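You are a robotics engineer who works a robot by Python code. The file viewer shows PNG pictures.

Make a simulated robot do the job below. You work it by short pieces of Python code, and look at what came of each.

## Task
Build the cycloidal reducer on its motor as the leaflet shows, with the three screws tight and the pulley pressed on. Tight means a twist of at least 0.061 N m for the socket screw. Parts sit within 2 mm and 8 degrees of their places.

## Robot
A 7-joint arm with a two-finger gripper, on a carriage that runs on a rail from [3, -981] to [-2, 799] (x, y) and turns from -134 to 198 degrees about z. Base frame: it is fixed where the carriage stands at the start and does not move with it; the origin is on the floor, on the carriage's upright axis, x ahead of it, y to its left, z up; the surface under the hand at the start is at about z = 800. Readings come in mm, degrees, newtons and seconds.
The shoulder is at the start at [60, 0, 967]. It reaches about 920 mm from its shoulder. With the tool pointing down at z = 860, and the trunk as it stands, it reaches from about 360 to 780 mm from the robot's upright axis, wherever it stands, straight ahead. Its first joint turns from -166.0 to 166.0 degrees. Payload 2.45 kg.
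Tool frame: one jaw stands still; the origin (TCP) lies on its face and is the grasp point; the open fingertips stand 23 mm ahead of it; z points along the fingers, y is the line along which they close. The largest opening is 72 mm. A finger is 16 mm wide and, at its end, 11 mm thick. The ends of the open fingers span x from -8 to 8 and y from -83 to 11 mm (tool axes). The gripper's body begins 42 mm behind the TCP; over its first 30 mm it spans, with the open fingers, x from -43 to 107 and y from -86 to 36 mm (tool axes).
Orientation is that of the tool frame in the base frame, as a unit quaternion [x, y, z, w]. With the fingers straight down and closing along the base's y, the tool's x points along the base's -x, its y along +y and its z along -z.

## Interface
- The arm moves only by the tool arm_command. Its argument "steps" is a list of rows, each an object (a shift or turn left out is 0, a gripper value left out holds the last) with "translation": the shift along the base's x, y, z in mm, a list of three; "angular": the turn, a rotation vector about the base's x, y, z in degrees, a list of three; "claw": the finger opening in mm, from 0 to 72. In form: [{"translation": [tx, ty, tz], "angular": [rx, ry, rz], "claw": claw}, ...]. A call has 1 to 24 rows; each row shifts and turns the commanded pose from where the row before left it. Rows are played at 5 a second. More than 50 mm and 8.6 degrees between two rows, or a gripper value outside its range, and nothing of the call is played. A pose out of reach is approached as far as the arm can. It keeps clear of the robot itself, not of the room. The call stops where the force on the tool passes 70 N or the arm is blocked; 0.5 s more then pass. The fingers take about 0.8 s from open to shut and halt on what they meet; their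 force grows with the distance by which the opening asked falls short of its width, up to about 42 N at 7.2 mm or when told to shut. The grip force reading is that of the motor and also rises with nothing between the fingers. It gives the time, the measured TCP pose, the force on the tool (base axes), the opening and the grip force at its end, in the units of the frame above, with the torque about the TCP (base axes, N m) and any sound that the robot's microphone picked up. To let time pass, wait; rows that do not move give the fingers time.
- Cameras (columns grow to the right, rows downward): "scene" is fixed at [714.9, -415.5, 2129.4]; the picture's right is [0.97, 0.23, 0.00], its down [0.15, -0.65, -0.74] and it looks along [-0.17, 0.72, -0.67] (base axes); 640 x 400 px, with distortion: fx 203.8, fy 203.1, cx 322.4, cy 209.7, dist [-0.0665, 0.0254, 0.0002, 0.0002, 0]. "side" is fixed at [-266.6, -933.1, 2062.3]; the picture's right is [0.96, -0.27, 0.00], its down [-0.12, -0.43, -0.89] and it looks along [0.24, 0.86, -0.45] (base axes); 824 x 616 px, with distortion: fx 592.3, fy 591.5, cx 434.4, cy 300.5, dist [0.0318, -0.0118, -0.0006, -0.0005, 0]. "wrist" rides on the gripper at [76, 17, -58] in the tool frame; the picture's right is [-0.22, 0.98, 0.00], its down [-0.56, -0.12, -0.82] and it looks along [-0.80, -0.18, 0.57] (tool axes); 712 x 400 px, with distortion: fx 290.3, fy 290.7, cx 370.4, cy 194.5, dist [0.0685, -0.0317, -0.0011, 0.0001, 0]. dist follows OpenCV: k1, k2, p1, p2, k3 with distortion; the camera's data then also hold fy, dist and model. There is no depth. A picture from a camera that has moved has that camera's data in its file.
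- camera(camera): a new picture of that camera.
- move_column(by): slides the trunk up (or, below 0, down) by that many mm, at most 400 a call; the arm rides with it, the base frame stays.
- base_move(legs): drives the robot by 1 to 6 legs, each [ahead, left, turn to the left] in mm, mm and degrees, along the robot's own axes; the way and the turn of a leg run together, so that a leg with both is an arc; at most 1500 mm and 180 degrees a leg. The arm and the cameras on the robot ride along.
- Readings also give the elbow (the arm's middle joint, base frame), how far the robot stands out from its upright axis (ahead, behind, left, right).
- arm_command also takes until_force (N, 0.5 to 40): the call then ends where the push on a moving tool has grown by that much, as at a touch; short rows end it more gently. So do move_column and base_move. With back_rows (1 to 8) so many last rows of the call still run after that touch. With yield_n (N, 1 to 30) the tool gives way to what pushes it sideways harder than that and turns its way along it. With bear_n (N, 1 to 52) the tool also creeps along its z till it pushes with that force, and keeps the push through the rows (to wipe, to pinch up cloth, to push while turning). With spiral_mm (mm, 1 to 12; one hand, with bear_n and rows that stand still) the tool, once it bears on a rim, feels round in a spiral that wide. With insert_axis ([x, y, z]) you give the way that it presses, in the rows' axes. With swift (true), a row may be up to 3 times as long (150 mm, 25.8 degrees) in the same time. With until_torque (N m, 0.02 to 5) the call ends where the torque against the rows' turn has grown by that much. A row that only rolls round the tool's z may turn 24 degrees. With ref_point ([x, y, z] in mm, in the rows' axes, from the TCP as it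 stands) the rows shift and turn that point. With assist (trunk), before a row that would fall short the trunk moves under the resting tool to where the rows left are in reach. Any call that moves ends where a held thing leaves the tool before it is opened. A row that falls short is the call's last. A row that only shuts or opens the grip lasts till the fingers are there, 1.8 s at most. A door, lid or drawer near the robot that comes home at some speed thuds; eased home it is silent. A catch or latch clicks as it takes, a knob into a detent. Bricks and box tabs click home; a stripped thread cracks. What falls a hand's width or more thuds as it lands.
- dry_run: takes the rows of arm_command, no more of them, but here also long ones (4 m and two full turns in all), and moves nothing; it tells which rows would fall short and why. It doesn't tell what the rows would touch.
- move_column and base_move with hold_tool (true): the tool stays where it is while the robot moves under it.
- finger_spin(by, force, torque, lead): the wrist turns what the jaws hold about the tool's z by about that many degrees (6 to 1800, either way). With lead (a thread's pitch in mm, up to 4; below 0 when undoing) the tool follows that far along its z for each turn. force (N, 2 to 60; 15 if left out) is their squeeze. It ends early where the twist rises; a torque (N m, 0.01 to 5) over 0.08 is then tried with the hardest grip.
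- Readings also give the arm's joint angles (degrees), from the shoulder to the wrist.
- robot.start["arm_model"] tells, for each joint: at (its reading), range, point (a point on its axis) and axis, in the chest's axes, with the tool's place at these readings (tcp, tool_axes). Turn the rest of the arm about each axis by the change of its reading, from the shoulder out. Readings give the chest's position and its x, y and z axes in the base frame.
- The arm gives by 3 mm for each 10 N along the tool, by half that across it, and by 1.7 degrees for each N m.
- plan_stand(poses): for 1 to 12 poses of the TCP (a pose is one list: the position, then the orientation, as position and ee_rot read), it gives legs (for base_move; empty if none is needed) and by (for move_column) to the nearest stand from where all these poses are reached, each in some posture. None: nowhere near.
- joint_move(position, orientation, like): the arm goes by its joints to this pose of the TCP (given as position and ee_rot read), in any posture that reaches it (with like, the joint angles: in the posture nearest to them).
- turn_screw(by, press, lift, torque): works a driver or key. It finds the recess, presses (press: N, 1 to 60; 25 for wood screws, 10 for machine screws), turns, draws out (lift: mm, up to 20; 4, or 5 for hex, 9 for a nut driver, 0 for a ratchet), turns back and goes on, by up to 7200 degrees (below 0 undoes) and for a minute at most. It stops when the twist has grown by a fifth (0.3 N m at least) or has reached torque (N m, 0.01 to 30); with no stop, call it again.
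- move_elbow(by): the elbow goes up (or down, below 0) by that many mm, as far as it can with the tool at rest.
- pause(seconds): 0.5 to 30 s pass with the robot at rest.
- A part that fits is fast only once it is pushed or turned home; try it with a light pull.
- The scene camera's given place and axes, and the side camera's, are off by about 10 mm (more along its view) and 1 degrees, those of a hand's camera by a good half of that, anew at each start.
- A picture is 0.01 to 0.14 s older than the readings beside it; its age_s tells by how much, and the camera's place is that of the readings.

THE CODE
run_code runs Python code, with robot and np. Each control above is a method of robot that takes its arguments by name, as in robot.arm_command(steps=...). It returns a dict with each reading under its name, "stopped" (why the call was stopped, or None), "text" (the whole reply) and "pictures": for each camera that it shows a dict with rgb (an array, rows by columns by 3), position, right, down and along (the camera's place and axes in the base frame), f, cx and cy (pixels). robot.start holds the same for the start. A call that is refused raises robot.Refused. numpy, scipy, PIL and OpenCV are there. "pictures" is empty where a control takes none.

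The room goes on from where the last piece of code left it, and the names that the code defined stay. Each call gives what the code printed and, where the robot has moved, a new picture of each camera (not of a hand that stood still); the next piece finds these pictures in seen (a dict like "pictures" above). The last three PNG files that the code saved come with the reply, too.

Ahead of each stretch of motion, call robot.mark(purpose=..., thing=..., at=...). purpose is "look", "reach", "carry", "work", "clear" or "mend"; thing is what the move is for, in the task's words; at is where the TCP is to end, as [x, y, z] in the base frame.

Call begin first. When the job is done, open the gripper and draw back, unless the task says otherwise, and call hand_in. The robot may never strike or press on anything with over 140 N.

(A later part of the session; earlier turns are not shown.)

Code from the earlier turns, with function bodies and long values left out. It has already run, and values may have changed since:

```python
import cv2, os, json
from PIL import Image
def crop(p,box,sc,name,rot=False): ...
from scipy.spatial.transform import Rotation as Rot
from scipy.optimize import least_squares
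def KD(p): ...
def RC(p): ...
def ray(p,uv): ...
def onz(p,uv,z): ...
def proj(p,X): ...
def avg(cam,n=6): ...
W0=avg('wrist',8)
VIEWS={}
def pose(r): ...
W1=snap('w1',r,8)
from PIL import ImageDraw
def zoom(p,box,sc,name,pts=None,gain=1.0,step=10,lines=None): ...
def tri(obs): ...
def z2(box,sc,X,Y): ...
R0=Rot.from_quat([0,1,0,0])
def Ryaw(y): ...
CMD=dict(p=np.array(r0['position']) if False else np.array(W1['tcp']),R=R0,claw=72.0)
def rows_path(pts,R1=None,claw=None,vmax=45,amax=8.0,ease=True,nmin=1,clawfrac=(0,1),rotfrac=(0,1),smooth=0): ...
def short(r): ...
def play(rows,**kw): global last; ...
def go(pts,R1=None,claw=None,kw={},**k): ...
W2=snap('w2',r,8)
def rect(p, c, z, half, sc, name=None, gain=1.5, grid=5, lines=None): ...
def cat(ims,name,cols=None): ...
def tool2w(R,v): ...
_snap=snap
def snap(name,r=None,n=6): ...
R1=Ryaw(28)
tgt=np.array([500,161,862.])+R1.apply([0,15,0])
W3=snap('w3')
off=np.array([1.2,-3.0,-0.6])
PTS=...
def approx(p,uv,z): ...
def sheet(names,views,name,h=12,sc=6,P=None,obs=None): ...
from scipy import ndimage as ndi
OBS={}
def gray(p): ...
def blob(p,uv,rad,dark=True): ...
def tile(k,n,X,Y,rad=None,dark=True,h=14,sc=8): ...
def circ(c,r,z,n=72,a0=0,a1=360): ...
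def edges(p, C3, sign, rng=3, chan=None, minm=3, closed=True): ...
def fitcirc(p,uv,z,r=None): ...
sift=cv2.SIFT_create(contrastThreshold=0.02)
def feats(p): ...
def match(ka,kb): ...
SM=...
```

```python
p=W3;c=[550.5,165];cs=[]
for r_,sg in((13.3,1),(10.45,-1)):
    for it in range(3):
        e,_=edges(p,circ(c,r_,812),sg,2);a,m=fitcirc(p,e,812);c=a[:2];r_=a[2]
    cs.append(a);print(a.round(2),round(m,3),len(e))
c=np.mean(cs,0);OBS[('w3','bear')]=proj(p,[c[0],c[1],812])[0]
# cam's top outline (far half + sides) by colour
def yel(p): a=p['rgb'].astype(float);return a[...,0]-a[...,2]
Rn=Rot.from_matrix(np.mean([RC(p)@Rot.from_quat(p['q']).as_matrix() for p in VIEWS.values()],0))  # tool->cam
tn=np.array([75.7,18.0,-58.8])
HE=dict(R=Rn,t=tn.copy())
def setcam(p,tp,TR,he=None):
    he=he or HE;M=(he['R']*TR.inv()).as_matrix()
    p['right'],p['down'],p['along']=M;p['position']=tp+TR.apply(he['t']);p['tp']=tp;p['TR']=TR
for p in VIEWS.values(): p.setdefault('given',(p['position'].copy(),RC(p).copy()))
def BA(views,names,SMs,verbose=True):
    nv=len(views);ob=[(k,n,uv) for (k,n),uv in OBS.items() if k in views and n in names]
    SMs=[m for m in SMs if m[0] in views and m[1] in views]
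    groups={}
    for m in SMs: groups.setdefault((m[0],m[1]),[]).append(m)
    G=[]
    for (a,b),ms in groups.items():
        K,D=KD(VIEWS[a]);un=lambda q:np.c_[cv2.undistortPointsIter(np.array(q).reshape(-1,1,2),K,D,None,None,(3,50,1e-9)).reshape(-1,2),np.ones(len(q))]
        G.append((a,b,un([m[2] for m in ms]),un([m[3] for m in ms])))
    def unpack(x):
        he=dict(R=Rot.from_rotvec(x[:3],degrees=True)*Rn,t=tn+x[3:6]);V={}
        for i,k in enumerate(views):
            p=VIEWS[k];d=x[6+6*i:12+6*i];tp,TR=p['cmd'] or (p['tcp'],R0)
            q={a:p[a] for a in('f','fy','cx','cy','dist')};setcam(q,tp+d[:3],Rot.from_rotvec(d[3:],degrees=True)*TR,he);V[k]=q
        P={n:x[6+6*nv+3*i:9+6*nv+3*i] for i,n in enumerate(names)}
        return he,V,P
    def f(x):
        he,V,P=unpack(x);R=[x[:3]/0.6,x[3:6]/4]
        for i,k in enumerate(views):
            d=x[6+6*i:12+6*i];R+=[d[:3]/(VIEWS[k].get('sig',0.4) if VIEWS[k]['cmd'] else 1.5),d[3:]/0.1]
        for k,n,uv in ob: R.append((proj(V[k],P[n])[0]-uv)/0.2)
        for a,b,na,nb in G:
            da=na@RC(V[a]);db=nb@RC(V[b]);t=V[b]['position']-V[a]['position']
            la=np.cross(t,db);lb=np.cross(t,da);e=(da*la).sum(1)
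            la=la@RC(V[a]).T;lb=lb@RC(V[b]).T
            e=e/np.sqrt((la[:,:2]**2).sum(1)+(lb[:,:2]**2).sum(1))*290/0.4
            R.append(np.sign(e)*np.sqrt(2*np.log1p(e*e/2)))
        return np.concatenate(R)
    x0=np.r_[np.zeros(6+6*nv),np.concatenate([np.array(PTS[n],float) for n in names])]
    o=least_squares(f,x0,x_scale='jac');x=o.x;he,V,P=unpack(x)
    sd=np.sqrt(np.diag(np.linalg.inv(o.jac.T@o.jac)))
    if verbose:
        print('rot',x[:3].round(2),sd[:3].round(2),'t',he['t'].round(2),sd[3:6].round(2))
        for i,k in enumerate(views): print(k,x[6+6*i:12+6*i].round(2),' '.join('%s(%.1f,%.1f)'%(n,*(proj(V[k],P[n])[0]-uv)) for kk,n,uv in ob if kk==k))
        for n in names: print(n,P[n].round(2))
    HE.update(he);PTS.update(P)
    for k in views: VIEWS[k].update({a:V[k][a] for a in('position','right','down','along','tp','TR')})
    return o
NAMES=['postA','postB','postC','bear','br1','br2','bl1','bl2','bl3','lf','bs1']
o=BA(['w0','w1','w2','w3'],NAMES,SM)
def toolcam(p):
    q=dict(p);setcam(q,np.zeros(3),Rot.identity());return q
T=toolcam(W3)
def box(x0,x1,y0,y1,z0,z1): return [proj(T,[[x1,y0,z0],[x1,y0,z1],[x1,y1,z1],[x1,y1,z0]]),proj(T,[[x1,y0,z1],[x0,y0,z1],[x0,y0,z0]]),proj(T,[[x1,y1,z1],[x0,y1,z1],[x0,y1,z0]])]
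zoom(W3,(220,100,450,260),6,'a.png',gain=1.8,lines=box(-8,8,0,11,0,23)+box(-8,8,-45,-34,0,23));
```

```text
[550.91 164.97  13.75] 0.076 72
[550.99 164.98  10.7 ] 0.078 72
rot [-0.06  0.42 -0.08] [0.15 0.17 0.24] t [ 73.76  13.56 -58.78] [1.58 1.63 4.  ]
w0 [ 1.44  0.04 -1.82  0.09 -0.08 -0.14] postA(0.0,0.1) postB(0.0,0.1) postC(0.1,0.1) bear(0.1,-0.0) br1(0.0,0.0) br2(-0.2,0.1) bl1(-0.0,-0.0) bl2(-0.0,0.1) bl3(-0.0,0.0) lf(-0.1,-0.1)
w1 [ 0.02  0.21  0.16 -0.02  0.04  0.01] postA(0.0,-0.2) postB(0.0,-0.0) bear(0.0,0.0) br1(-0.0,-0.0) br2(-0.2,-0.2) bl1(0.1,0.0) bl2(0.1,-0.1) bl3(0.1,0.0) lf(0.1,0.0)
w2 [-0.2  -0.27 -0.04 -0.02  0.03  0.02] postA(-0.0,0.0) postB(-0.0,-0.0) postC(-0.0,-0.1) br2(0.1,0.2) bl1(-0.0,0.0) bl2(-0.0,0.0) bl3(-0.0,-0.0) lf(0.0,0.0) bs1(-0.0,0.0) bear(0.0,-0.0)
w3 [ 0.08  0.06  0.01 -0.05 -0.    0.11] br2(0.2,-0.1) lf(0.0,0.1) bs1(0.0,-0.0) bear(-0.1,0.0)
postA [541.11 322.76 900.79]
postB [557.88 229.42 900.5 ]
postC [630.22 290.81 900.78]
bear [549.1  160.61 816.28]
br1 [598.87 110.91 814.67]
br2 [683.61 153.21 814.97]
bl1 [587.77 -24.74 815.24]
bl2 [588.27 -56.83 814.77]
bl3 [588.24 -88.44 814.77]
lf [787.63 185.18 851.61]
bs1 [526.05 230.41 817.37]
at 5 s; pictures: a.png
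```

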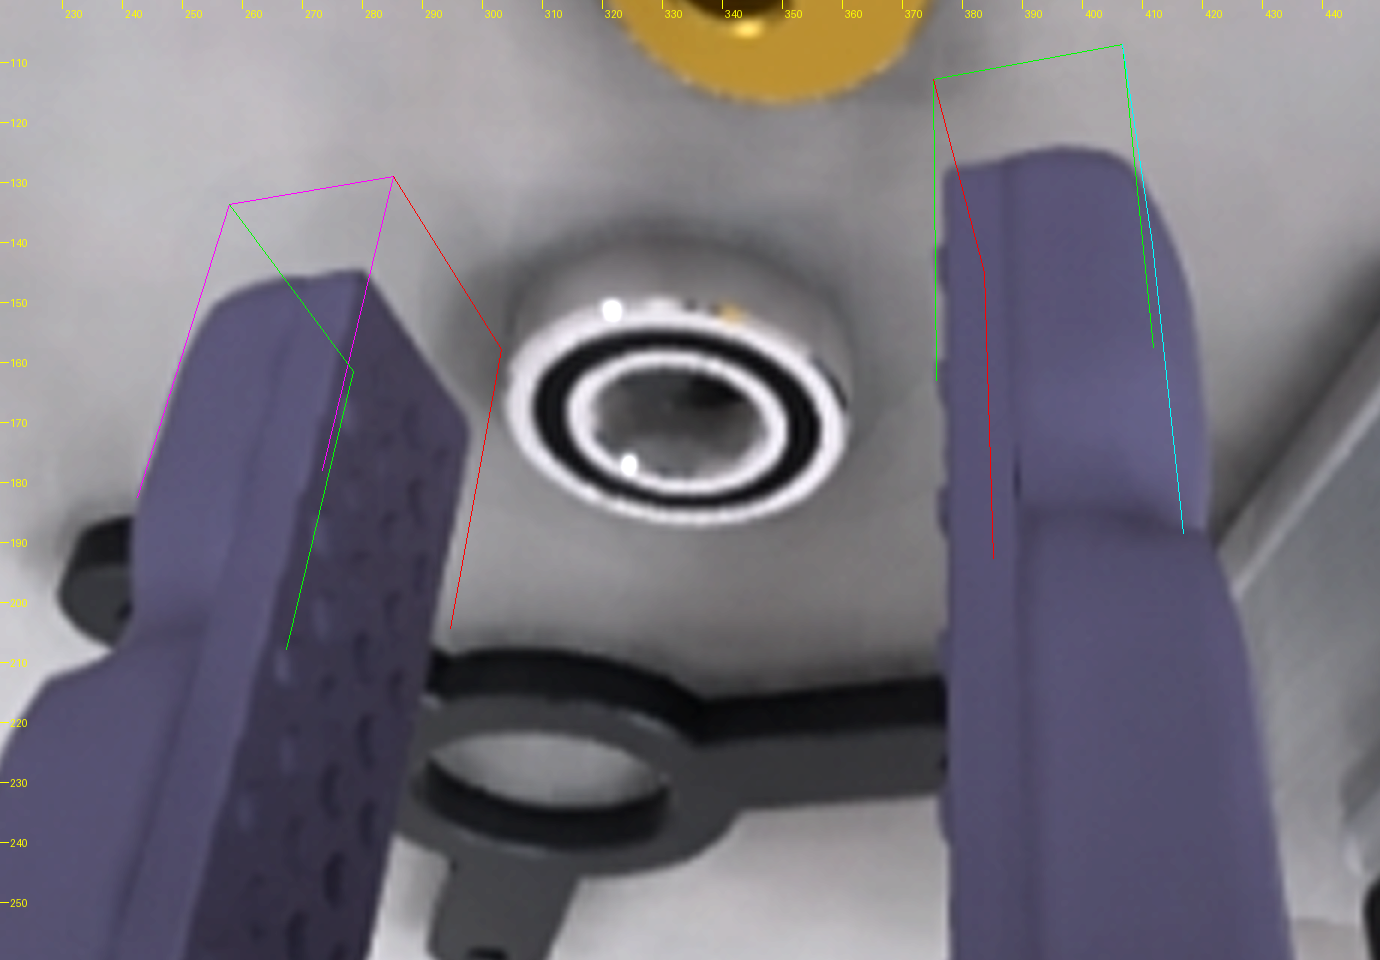

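```python
cat([zoom(W1,(170,145,230,205),10,None,gain=2.5),zoom(W2,(240,135,300,195),10,None,gain=2.5),zoom(W3,(255,130,315,190),10,None,gain=2.5),zoom(W3,(360,110,420,170),10,None,gain=2.5)],'a.png',2)
```

```text
at 5 s; pictures: a.png
```

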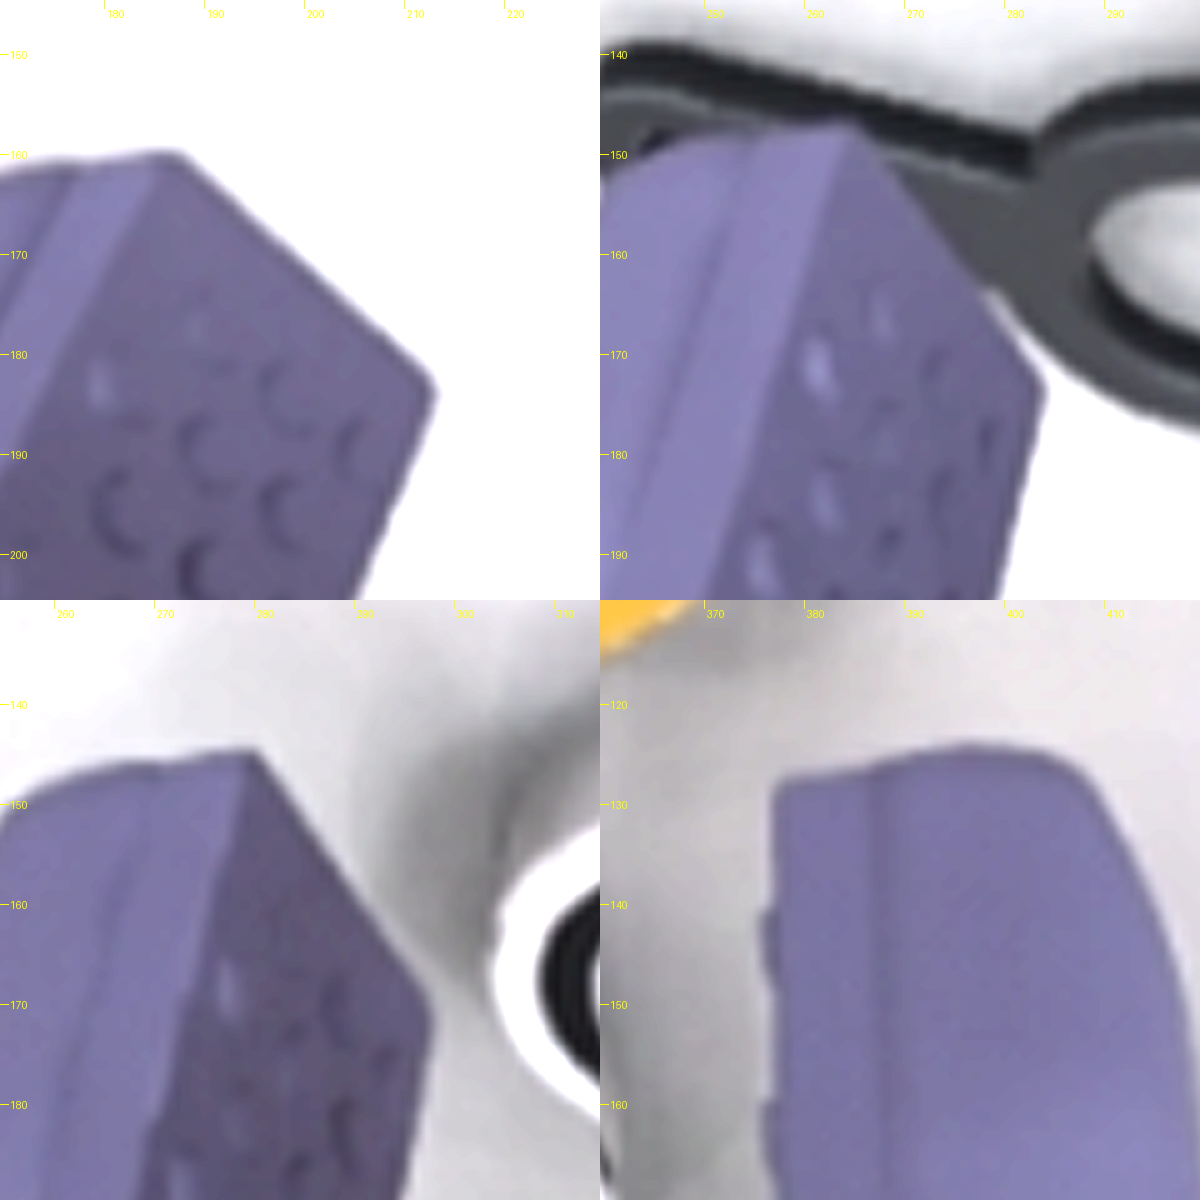

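```python
near={72.1:(187.3,159.5),40.0:(265.2,146.4),34.05:(280.2,144.1)}
far={72.1:(213.6,183.2),40.0:(284.5,172.6),34.05:(298.2,170.3)}
def shifted(w):
    q=dict(T);q['position']=T['position']+[0,w,0];return q
for d in(near,far):
    X,e=tri([(shifted(w),np.array(uv)) for w,uv in d.items()]);print(X.round(2),e)
    if d is near: Xn=X
print(onz(T,(376.8,127.5),Xn[2]))
```

```text
[ 6.73 -1.37 16.75] [array([-0.1, -0.3]), array([-0. ,  0.3]), array([0.1, 0.1])]
[-8.12 -1.16 16.45] [array([-0.1, -0.3]), array([ 0., -0.]), array([0. , 0.3])]
[ 6.9101999   0.28243112 16.75496153]
at 5 s; pictures: none, as the robot has not moved
```

```python
import inspect
tn=np.array([74.46,14.06,-52.4])
_ls=least_squares
def BA(views,names,SMs,verbose=True,tsig=(0.4,0.3,0.05)):
    nv=len(views);ob=[(k,n,uv) for (k,n),uv in OBS.items() if k in views and n in names]
    SMs=[m for m in SMs if m[0] in views and m[1] in views]
    groups={}
    for m in SMs: groups.setdefault((m[0],m[1]),[]).append(m)
    G=[]
    for (a,b),ms in groups.items():
        K,D=KD(VIEWS[a]);un=lambda q:np.c_[cv2.undistortPointsIter(np.array(q).reshape(-1,1,2),K,D,None,None,(3,50,1e-9)).reshape(-1,2),np.ones(len(q))]
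        G.append((a,b,un([m[2] for m in ms]),un([m[3] for m in ms])))
    def unpack(x):
        he=dict(R=Rot.from_rotvec(x[:3],degrees=True)*Rn,t=tn+x[3:6]);V={}
        for i,k in enumerate(views):
            p=VIEWS[k];d=x[6+6*i:12+6*i];tp,TR=p['cmd'] or (p['tcp'],R0)
            q={a:p[a] for a in('f','fy','cx','cy','dist')};setcam(q,tp+d[:3],Rot.from_rotvec(d[3:],degrees=True)*TR,he);V[k]=q
        P={n:x[6+6*nv+3*i:9+6*nv+3*i] for i,n in enumerate(names)}
        return he,V,P
    def f(x):
        he,V,P=unpack(x);R=[x[:3]/0.6,x[3:6]/np.array(tsig)]
        for i,k in enumerate(views):
            d=x[6+6*i:12+6*i];R+=[d[:3]/(VIEWS[k].get('sig',0.4) if VIEWS[k]['cmd'] else 1.5),d[3:]/0.1]
        for k,n,uv in ob: R.append((proj(V[k],P[n])[0]-uv)/0.2)
        for a,b,na,nb in G:
            da=na@RC(V[a]);db=nb@RC(V[b]);t=V[b]['position']-V[a]['position']
            la=np.cross(t,db);lb=np.cross(t,da);e=(da*la).sum(1)
            la=la@RC(V[a]).T;lb=lb@RC(V[b]).T
            e=e/np.sqrt((la[:,:2]**2).sum(1)+(lb[:,:2]**2).sum(1))*290/0.4
            R.append(np.sign(e)*np.sqrt(2*np.log1p(e*e/2)))
        return np.concatenate(R)
    x0=np.r_[np.zeros(6+6*nv),np.concatenate([np.array(PTS[n],float) for n in names])]
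    o=least_squares(f,x0,x_scale='jac');x=o.x;he,V,P=unpack(x)
    sd=np.sqrt(np.diag(np.linalg.inv(o.jac.T@o.jac)))
    if verbose:
        print('rot',x[:3].round(2),sd[:3].round(2),'t',he['t'].round(2),sd[3:6].round(2))
        for i,k in enumerate(views): print(k,x[6+6*i:12+6*i].round(2),'maxres %.2f'%max([0]+[np.abs(proj(V[k],P[n])[0]-uv).max() for kk,n,uv in ob if kk==k]))
        print({n:P[n].round(2).tolist() for n in names})
    HE.update(he);PTS.update(P)
    for k in views: VIEWS[k].update({a:V[k][a] for a in('position','right','down','along','tp','TR')})
    return o
o=BA(['w0','w1','w2','w3'],NAMES,SM)
def azim(p,c): d=np.array(c[:2])-p['position'][:2];return np.degrees(np.arctan2(d[1],d[0]))
# cylinder outline: far half = top edge, near half = bottom edge
def cyl_edges(p,c,r,zt,zb,chan,sg=-1,rng=3):
    a=azim(p,c)
    et,_=edges(p,circ(c,r,zt,40,a-80,a+80),sg,rng,chan);eb,_=edges(p,circ(c,r,zb,40,a+105,a+255),sg,rng,chan)
    return et,eb
def fitcyl(ps,c,r,zt,zb,chanf,fix=(),sg=-1):
    x=np.array([c[0],c[1],r,zt,zb],float)
    for it in range(4):
        E=[cyl_edges(p,x[:2],x[2],x[3],x[4],chanf(p),sg,4 if it<2 else 2) for p in ps]
        x0=x.copy()
        def f(a):
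            R=[(a[list(fix)]-x0[list(fix)])*100]
            for p,(et,eb) in zip(ps,E):
                w=100/np.linalg.norm(p['position']-[a[0],a[1],a[3]])
                for e,z in((et,a[3]),(eb,a[4])):
                    if len(e)>1: R.append(w*(np.linalg.norm(onz(p,e,z)[:,:2]-a[:2],axis=1)-a[2]))
            return np.concatenate(R)
        o=least_squares(f,x,loss='soft_l1',f_scale=0.1);x=o.x
    return x,np.median(np.abs(o.fun))
c=onz(W3,(348,92),808)
x,m=fitcyl([W2,W3],c,12,808,802,yel);print(x.round(2),m)
zoom(W3,(310,50,390,130),10,'a.png',gain=1.6,lines=[proj(W3,circ(x,x[2],x[3])),proj(W3,circ(x,x[2],x[4]))]);
```

```text
rot [-0.06  0.45 -0.08] [0.14 0.15 0.22] t [ 74.4   14.02 -52.4 ] [0.39 0.3  0.05]
w0 [ 1.29 -0.06 -1.67  0.09 -0.08 -0.14] maxres 0.17
w1 [ 0.01  0.24  0.17 -0.02  0.04  0.01] maxres 0.24
w2 [-0.21 -0.39 -0.06 -0.03  0.03  0.02] maxres 0.21
w3 [ 0.11  0.15  0.   -0.05  0.    0.11] maxres 0.17
{'postA': [540.53, 323.01, 894.32], 'postB': [557.27, 229.63, 894.08], 'postC': [629.67, 291.01, 894.33], 'bear': [548.47, 160.73, 809.84], 'br1': [598.22, 111.01, 808.29], 'br2': [683.01, 153.28, 808.56], 'bl1': [587.04, -24.69, 808.94], 'bl2': [587.53, -56.78, 808.49], 'bl3': [587.48, -88.39, 808.51], 'lf': [787.05, 185.24, 845.23], 'bs1': [525.43, 230.58, 810.9]}
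[498.94 159.04  11.59 808.47 801.43] 0.06656236086779065
at 5 s; pictures: a.png
```

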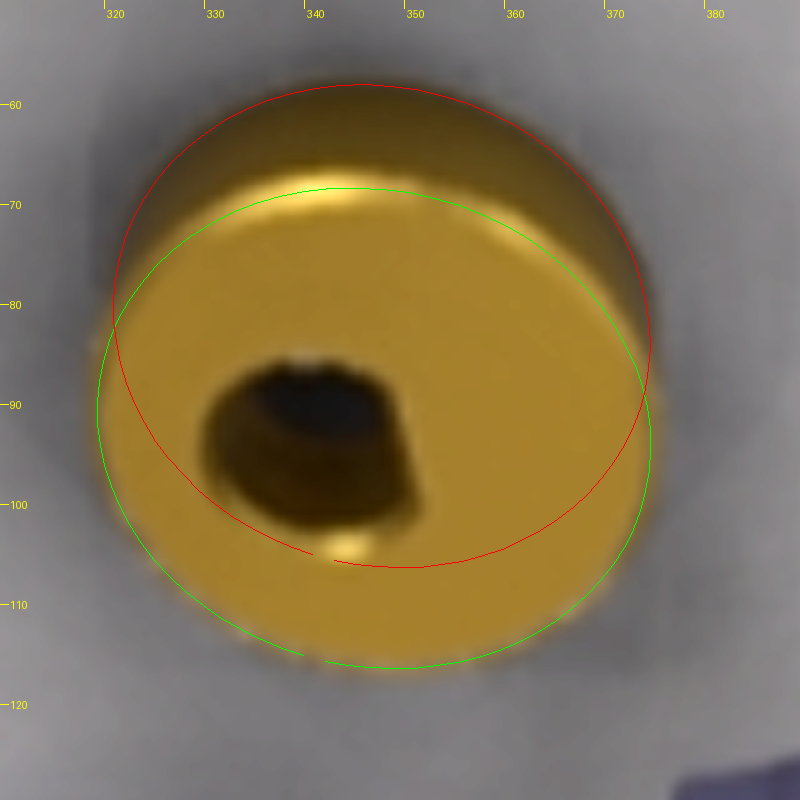

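```python
CAM1=x.copy()
R1=CMD['R'];tgt=np.array([x[0],x[1],825.3])+R1.apply([0,11.7+1.2,0])
go(tgt+[0,0,6],vmax=14)
go(tgt,vmax=3,kw=dict(until_force=4))
W4=snap('w4',n=4)
def grip(w,n=1):
    global last
    r=play([dict(claw=float(w))]*n);CMD['claw']=w;print(short(r));return r
T=toolcam(W4)
def livecam(p):
    setcam(p,*p['cmd']);return p
livecam(W4)
x4,m=fitcyl([W4],x,x[2],x[3],x[4],yel,fix=(2,));print(x4.round(2),m)
zoom(W4,(270,80,430,200),7,'a.png',gain=1.6,lines=[proj(W4,circ(x,x[2],x[3])),proj(W4,circ(x,x[2],x[4]))]);
```

```text
4 rows t6.5 pos [492.5, 172.1, 830.6] F [-0.7, 0.1, -0.2] T [-0.02, 0.0, -0.04] w 34.1 gf 0.0 stop None
2 rows t7.2 pos [493.2, 171.5, 825.3] F [-0.3, -0.3, 0.6] T [0.01, -0.01, -0.02] w 34.1 gf 0.2 stop None
[497.69 157.31  11.59 808.79 801.98] 0.051010996807169987
at 7 s; pictures: scene, wrist, side, a.png
```

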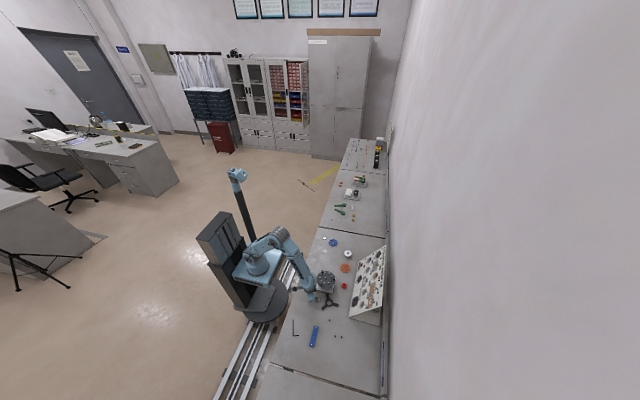

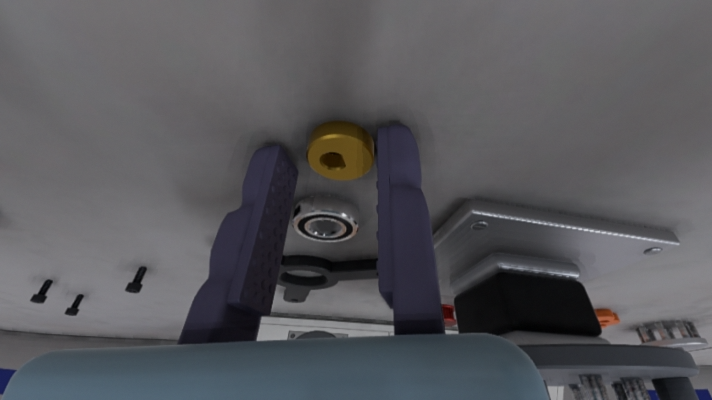

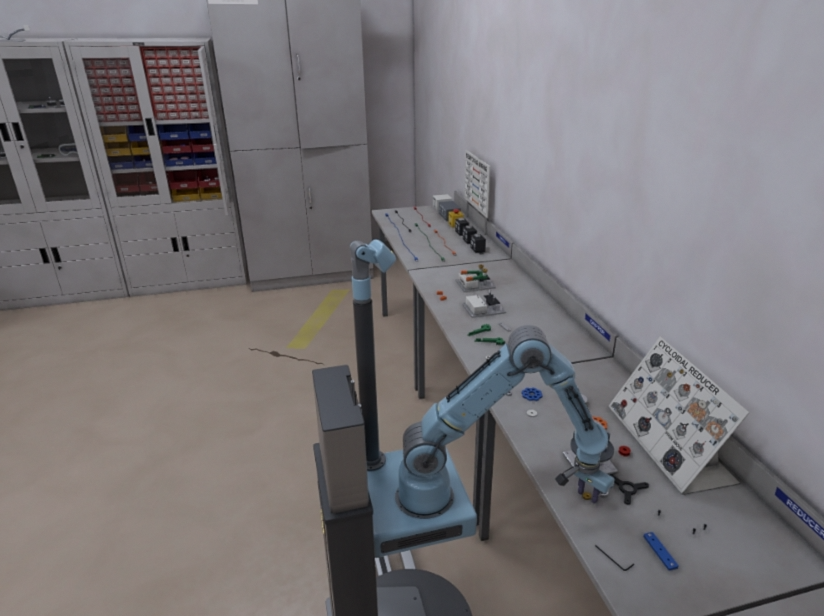

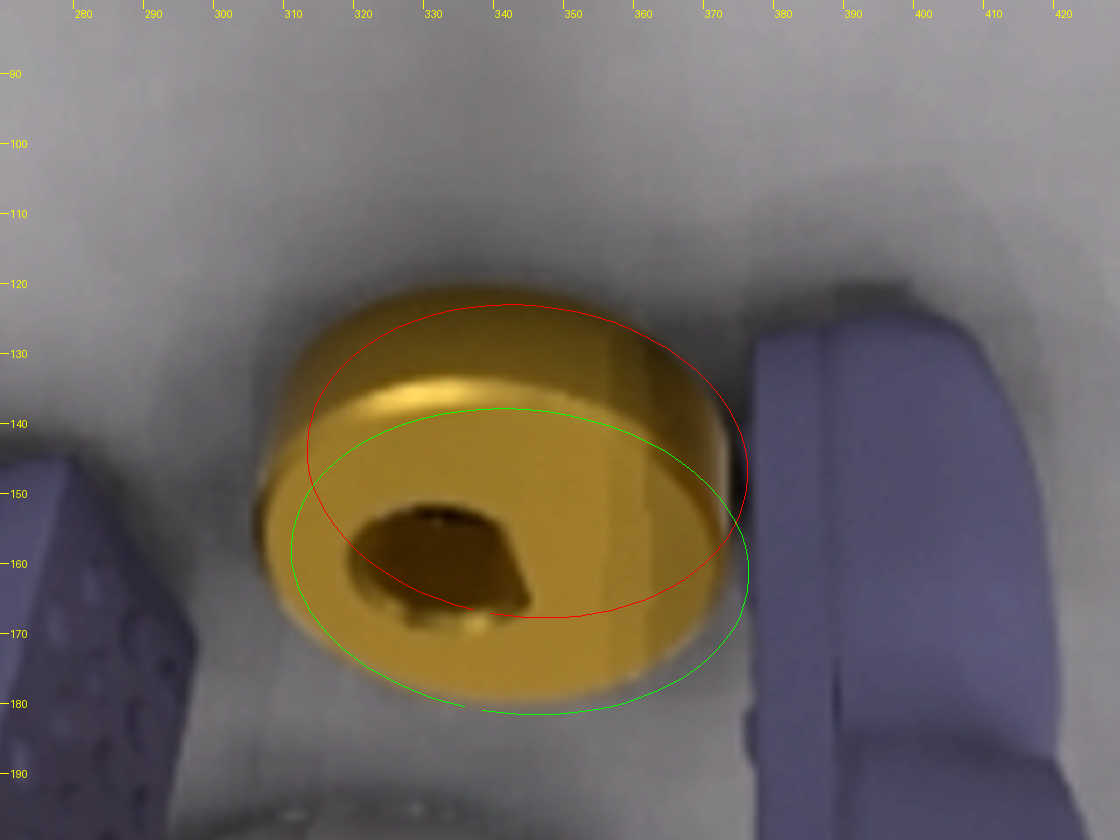

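```python
grip(27,1);grip(17.5,2)
W5=livecam(snap('w5',n=5))
x5,m=fitcyl([W5],x4,x4[2],x4[3],x4[4],yel,fix=(2,));print(x5.round(2),m)
zoom(W5,(270,80,430,200),7,'a.png',gain=1.6,lines=[proj(W5,circ(x5,x5[2],x5[3])),proj(W5,circ(x5,x5[2],x5[4]))]);
rect(W5,x5,x5[3],16,28,'b.png');
```

```text
t7.8 pos [493.2, 171.4, 825.3] F [0.1, -0.7, -0.2] T [-0.01, -0.01, -0.05] w 27.2 gf 0.4 stop None
t8.8 pos [493.2, 171.4, 825.2] F [0.4, 0.8, 0.3] T [0.01, 0.02, -0.01] w 22.5 gf 24.6 stop None
[497.5  160.16  11.59 808.07 800.79] 0.050941019813662114
at 9 s; pictures: scene, wrist, side, a.png, b.png
```

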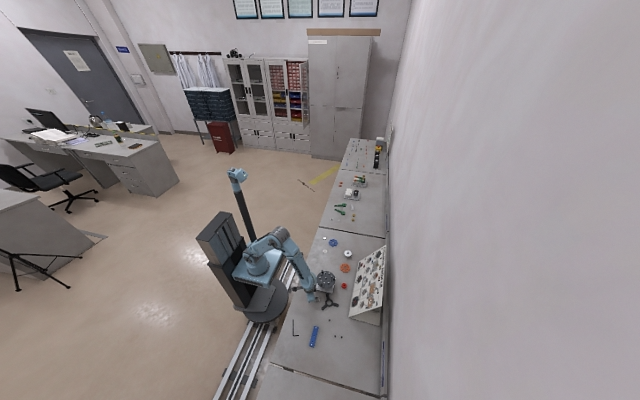

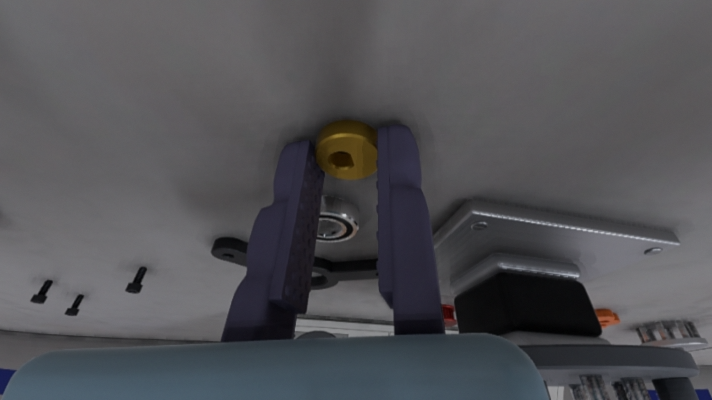

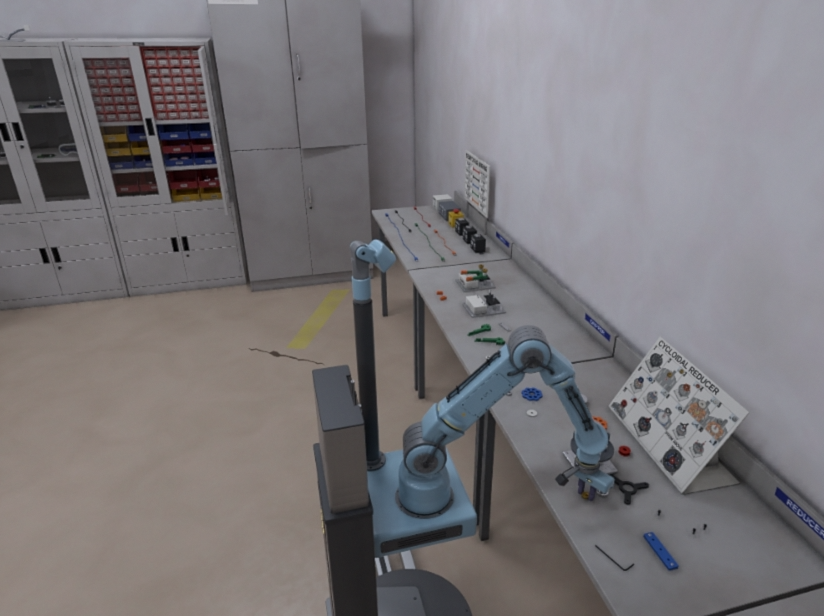

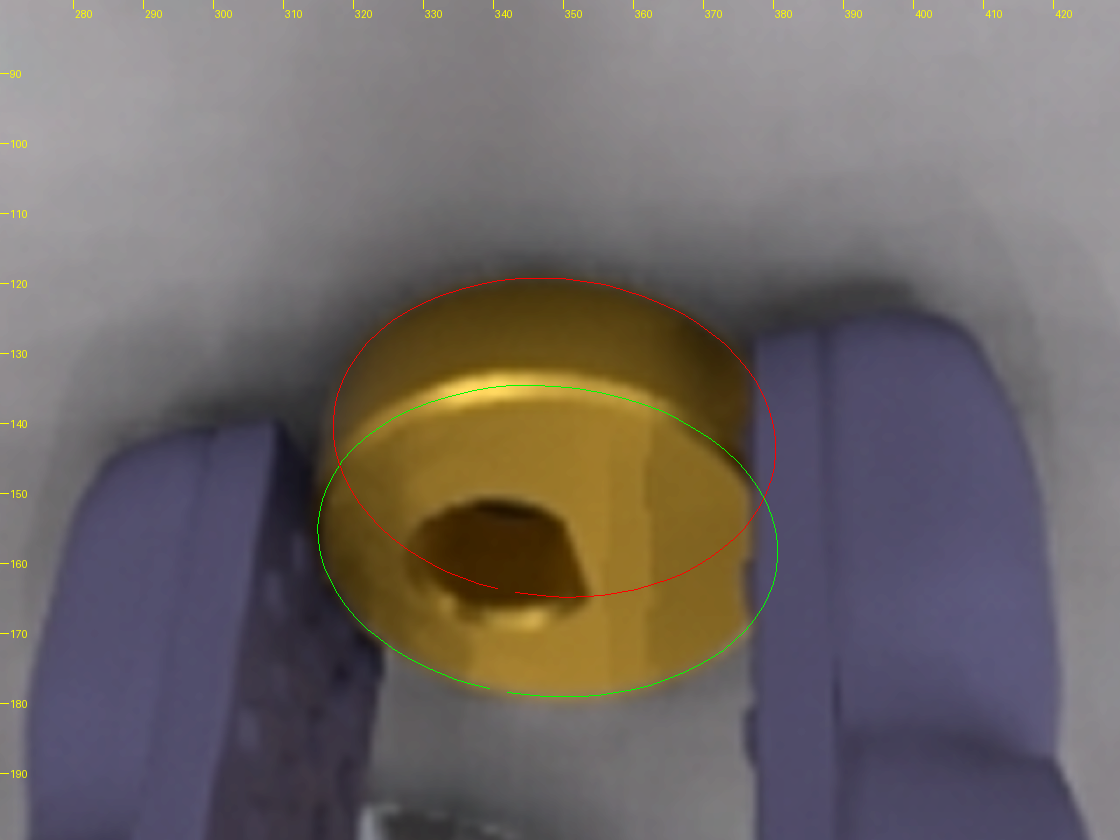

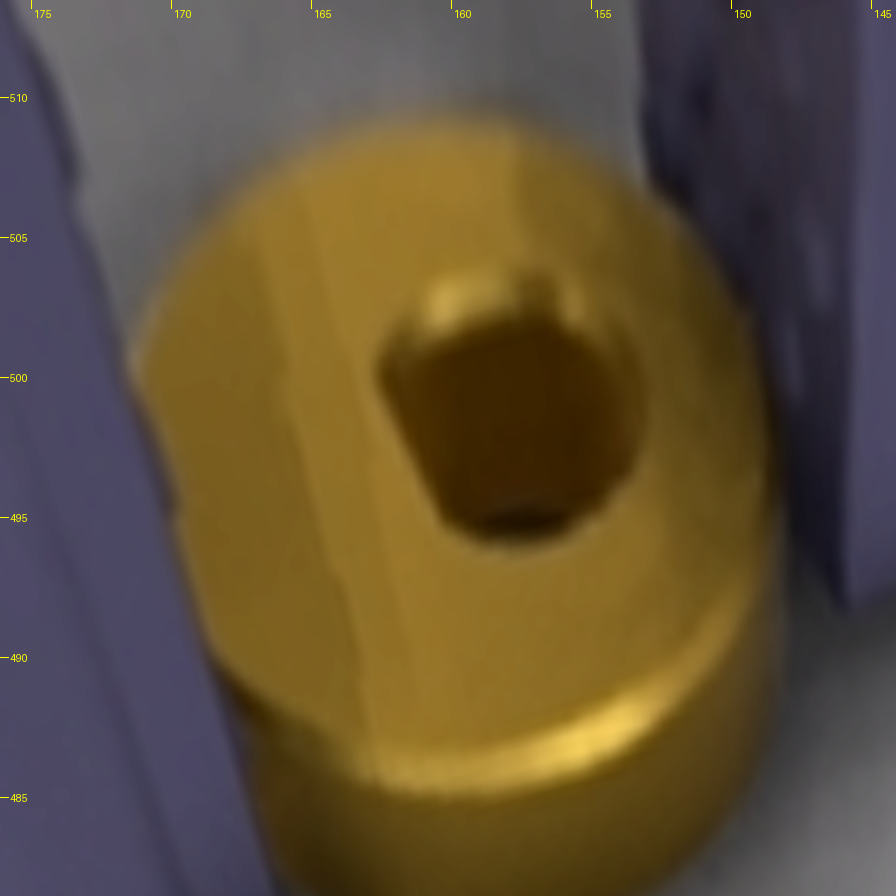

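```python
def intool(p,X): return p['TR'].inv().apply(np.array(X,float)-p['tp'])
hole=intool(W5,[498.5,157.6,x5[3]]);print(hole,intool(W5,[x5[0],x5[1],x5[4]]))
HC=np.mean([PTS[k] for k in('postA','postB','postC')],0);print(HC)
R1=Ryaw(-80)
tgt=np.array([HC[0],HC[1],935.]);tgt[:2]-=R1.apply(hole)[:2]
robot.mark(purpose='carry',thing='brass eccentric cam',at=[float(tgt[0]),float(tgt[1]),893])
r=go([[494,174,905],[535,225,945],tgt],R1,smooth=40,rotfrac=(0.12,0.97),vmax=30)
W6=livecam(snap('w6',n=8))
crop(W6,(0,0,712,400),2.2,'a.png',True)
u,v=proj(W6,[HC[0],HC[1],888])[0]
zoom(W6,(u-30,v-40,u+30,v+30),14,'b.png',gain=1.7);
```

```text
[  1.06488161 -13.96512388  17.22860069] [  0.74857819 -11.23482863  24.50604583]
[575.82344475 281.21558372 894.24266537]
18 rows t12.9 pos [589.1, 283.7, 936.0] F [-0.6, 0.4, 0.5] T [-0.02, 0.02, -0.02] w 22.5 gf 25.1 stop None
at 13 s; pictures: scene, wrist, side, a.png, b.png
```

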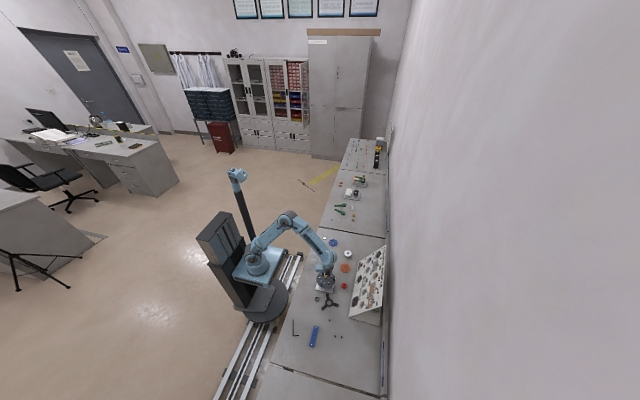

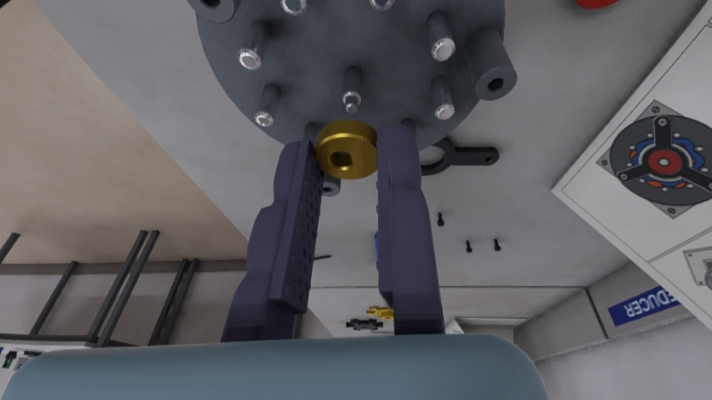

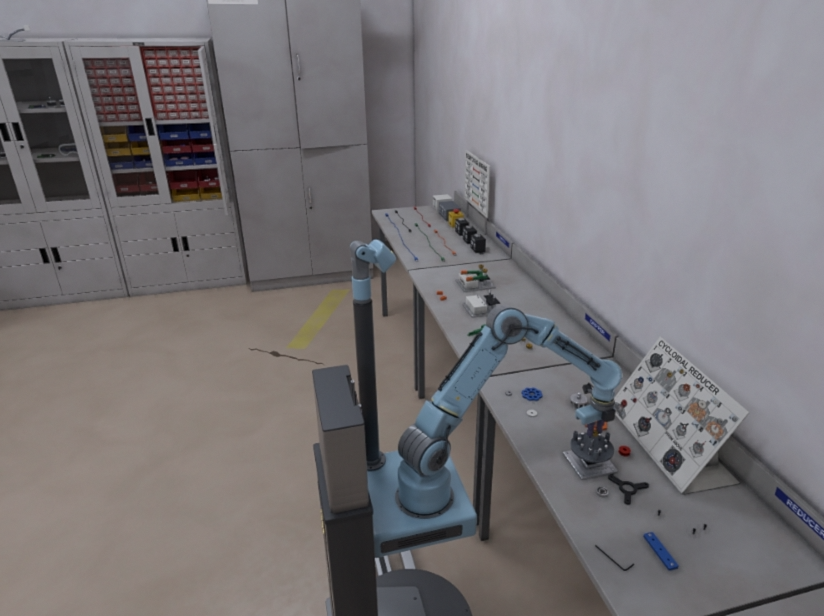

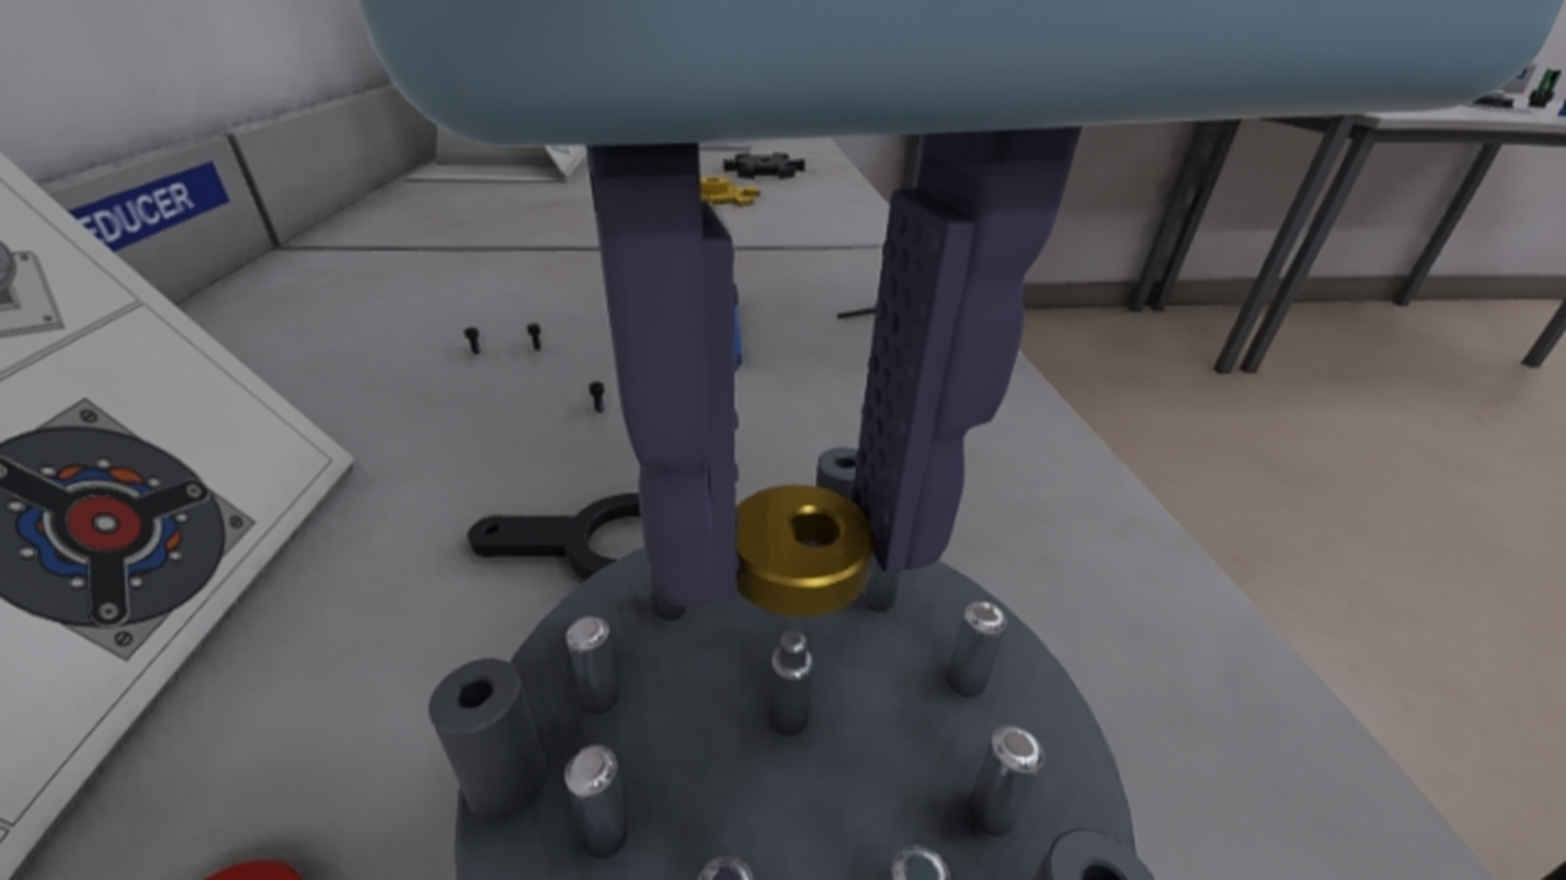

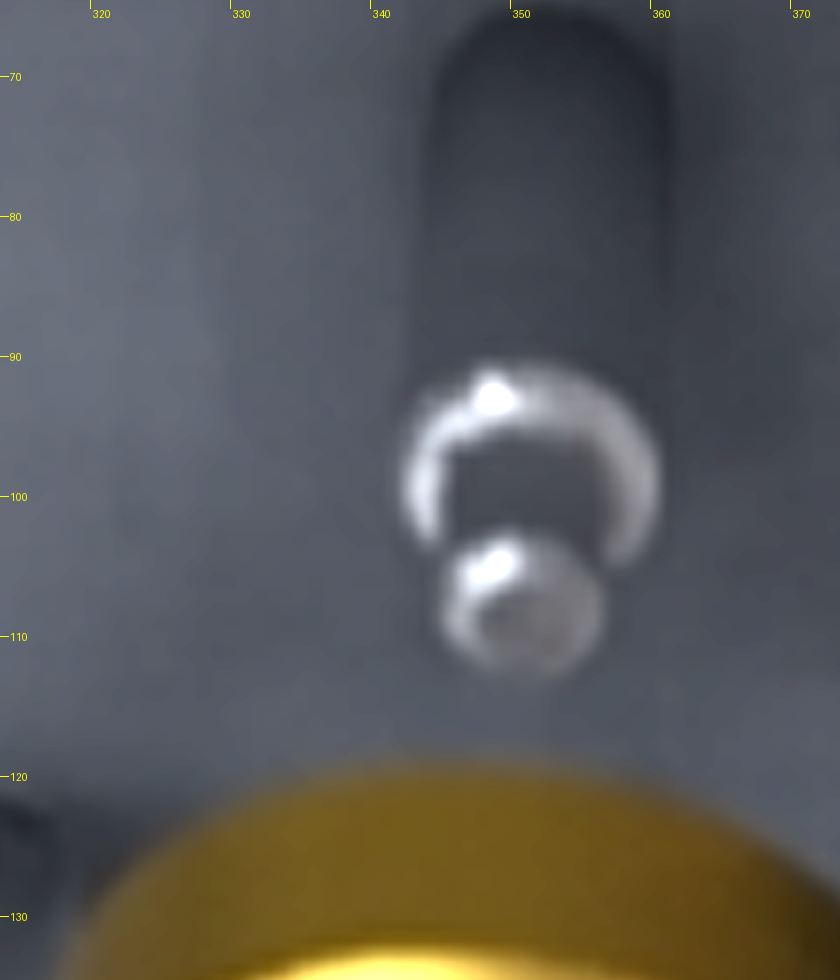

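```python
print(proj(W6,[PTS[k] for k in('postA','postB','postC','br2','lf')]).round(1))
OBS[('w6','postC')]=blob(W6,(495.6,85),9);OBS[('w6','br2')]=blob(W6,(488.5,159),4.5);OBS[('w6','lf')]=blob(W6,(664,162),5,False)
print([OBS[('w6',k)] for k in('postC','br2','lf')])
# pins: top face centres
pins_obs={'w0':dict(p1=(1094,290),p2=(870,301),p3=(618,444),p4=(472,630),p5=(484,764),p6=(629,806),p7=(848,743),p8=(1058,595),p9=(1162,416))}
for a,b in(('w2','w6'),('w1','w6'),('w0','w6'),('w3','w6')): SM+=match(a,b)
W6['sig']=1.0
for k in('w1','w2','w3'): VIEWS[k]['sig']=0.7
o=BA(['w0','w1','w2','w3','w6'],NAMES,SM)
HC=np.mean([PTS[k] for k in('postA','postB','postC')],0);print(HC)
cat([rect(W,HC,887.5,9,28,gain=1.8,lines=[circ(HC,4,0,73)]) for W in (W0,W1,W2,W6)],'a.png',2)
cat([zoom(W3,(515,330,550,370),16,None,gain=2),zoom(W2,(415,145,450,190),16,None,gain=2)],'b.png')
zoom(W6,(180,0,530,200),4.4,'c.png',gain=1.7);
```

```text
[[ 1.998e+02 -5.000e-01]
 [ 3.223e+02  1.912e+02]
 [ 4.886e+02  8.710e+01]
 [ 4.841e+02  1.598e+02]
 [ 6.585e+02  1.627e+02]]
[array([495.1512581 ,  83.80371356]), array([487.68510638, 158.71423895]), array([663.38554544, 161.68054612])]
w2 w6 8
w1 w6 11
w0 w6 8
w3 w6 6
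rot [0.02 0.51 0.02] [0.1  0.15 0.14] t [ 74.27  13.98 -52.4 ] [0.37 0.29 0.05]
w0 [ 1.18 -0.05 -1.01  0.1  -0.1  -0.12] maxres 0.19
w1 [-0.23  0.85  0.28 -0.01  0.02  0.03] maxres 0.19
w2 [ 0.   -0.28 -0.12 -0.01  0.01  0.04] maxres 0.20
w3 [ 0.47 -0.22 -0.14 -0.06  0.03  0.12] maxres 0.17
w6 [-1.02 -0.68  0.4   0.01  0.05 -0.08] maxres 0.11
{'postA': [541.22, 322.99, 894.05], 'postB': [558.03, 229.41, 894.03], 'postC': [630.55, 290.94, 894.26], 'bear': [549.32, 160.24, 809.74], 'br1': [599.23, 110.4, 808.34], 'br2': [684.36, 152.81, 808.46], 'bl1': [588.09, -25.58, 809.23], 'bl2': [588.59, -57.74, 808.84], 'bl3': [588.56, -89.43, 808.92], 'lf': [788.14, 184.96, 845.39], 'bs1': [526.21, 230.2, 810.65]}
[576.59825948 281.11152111 894.11126796]
at 13 s; pictures: a.png, b.png, c.png
```

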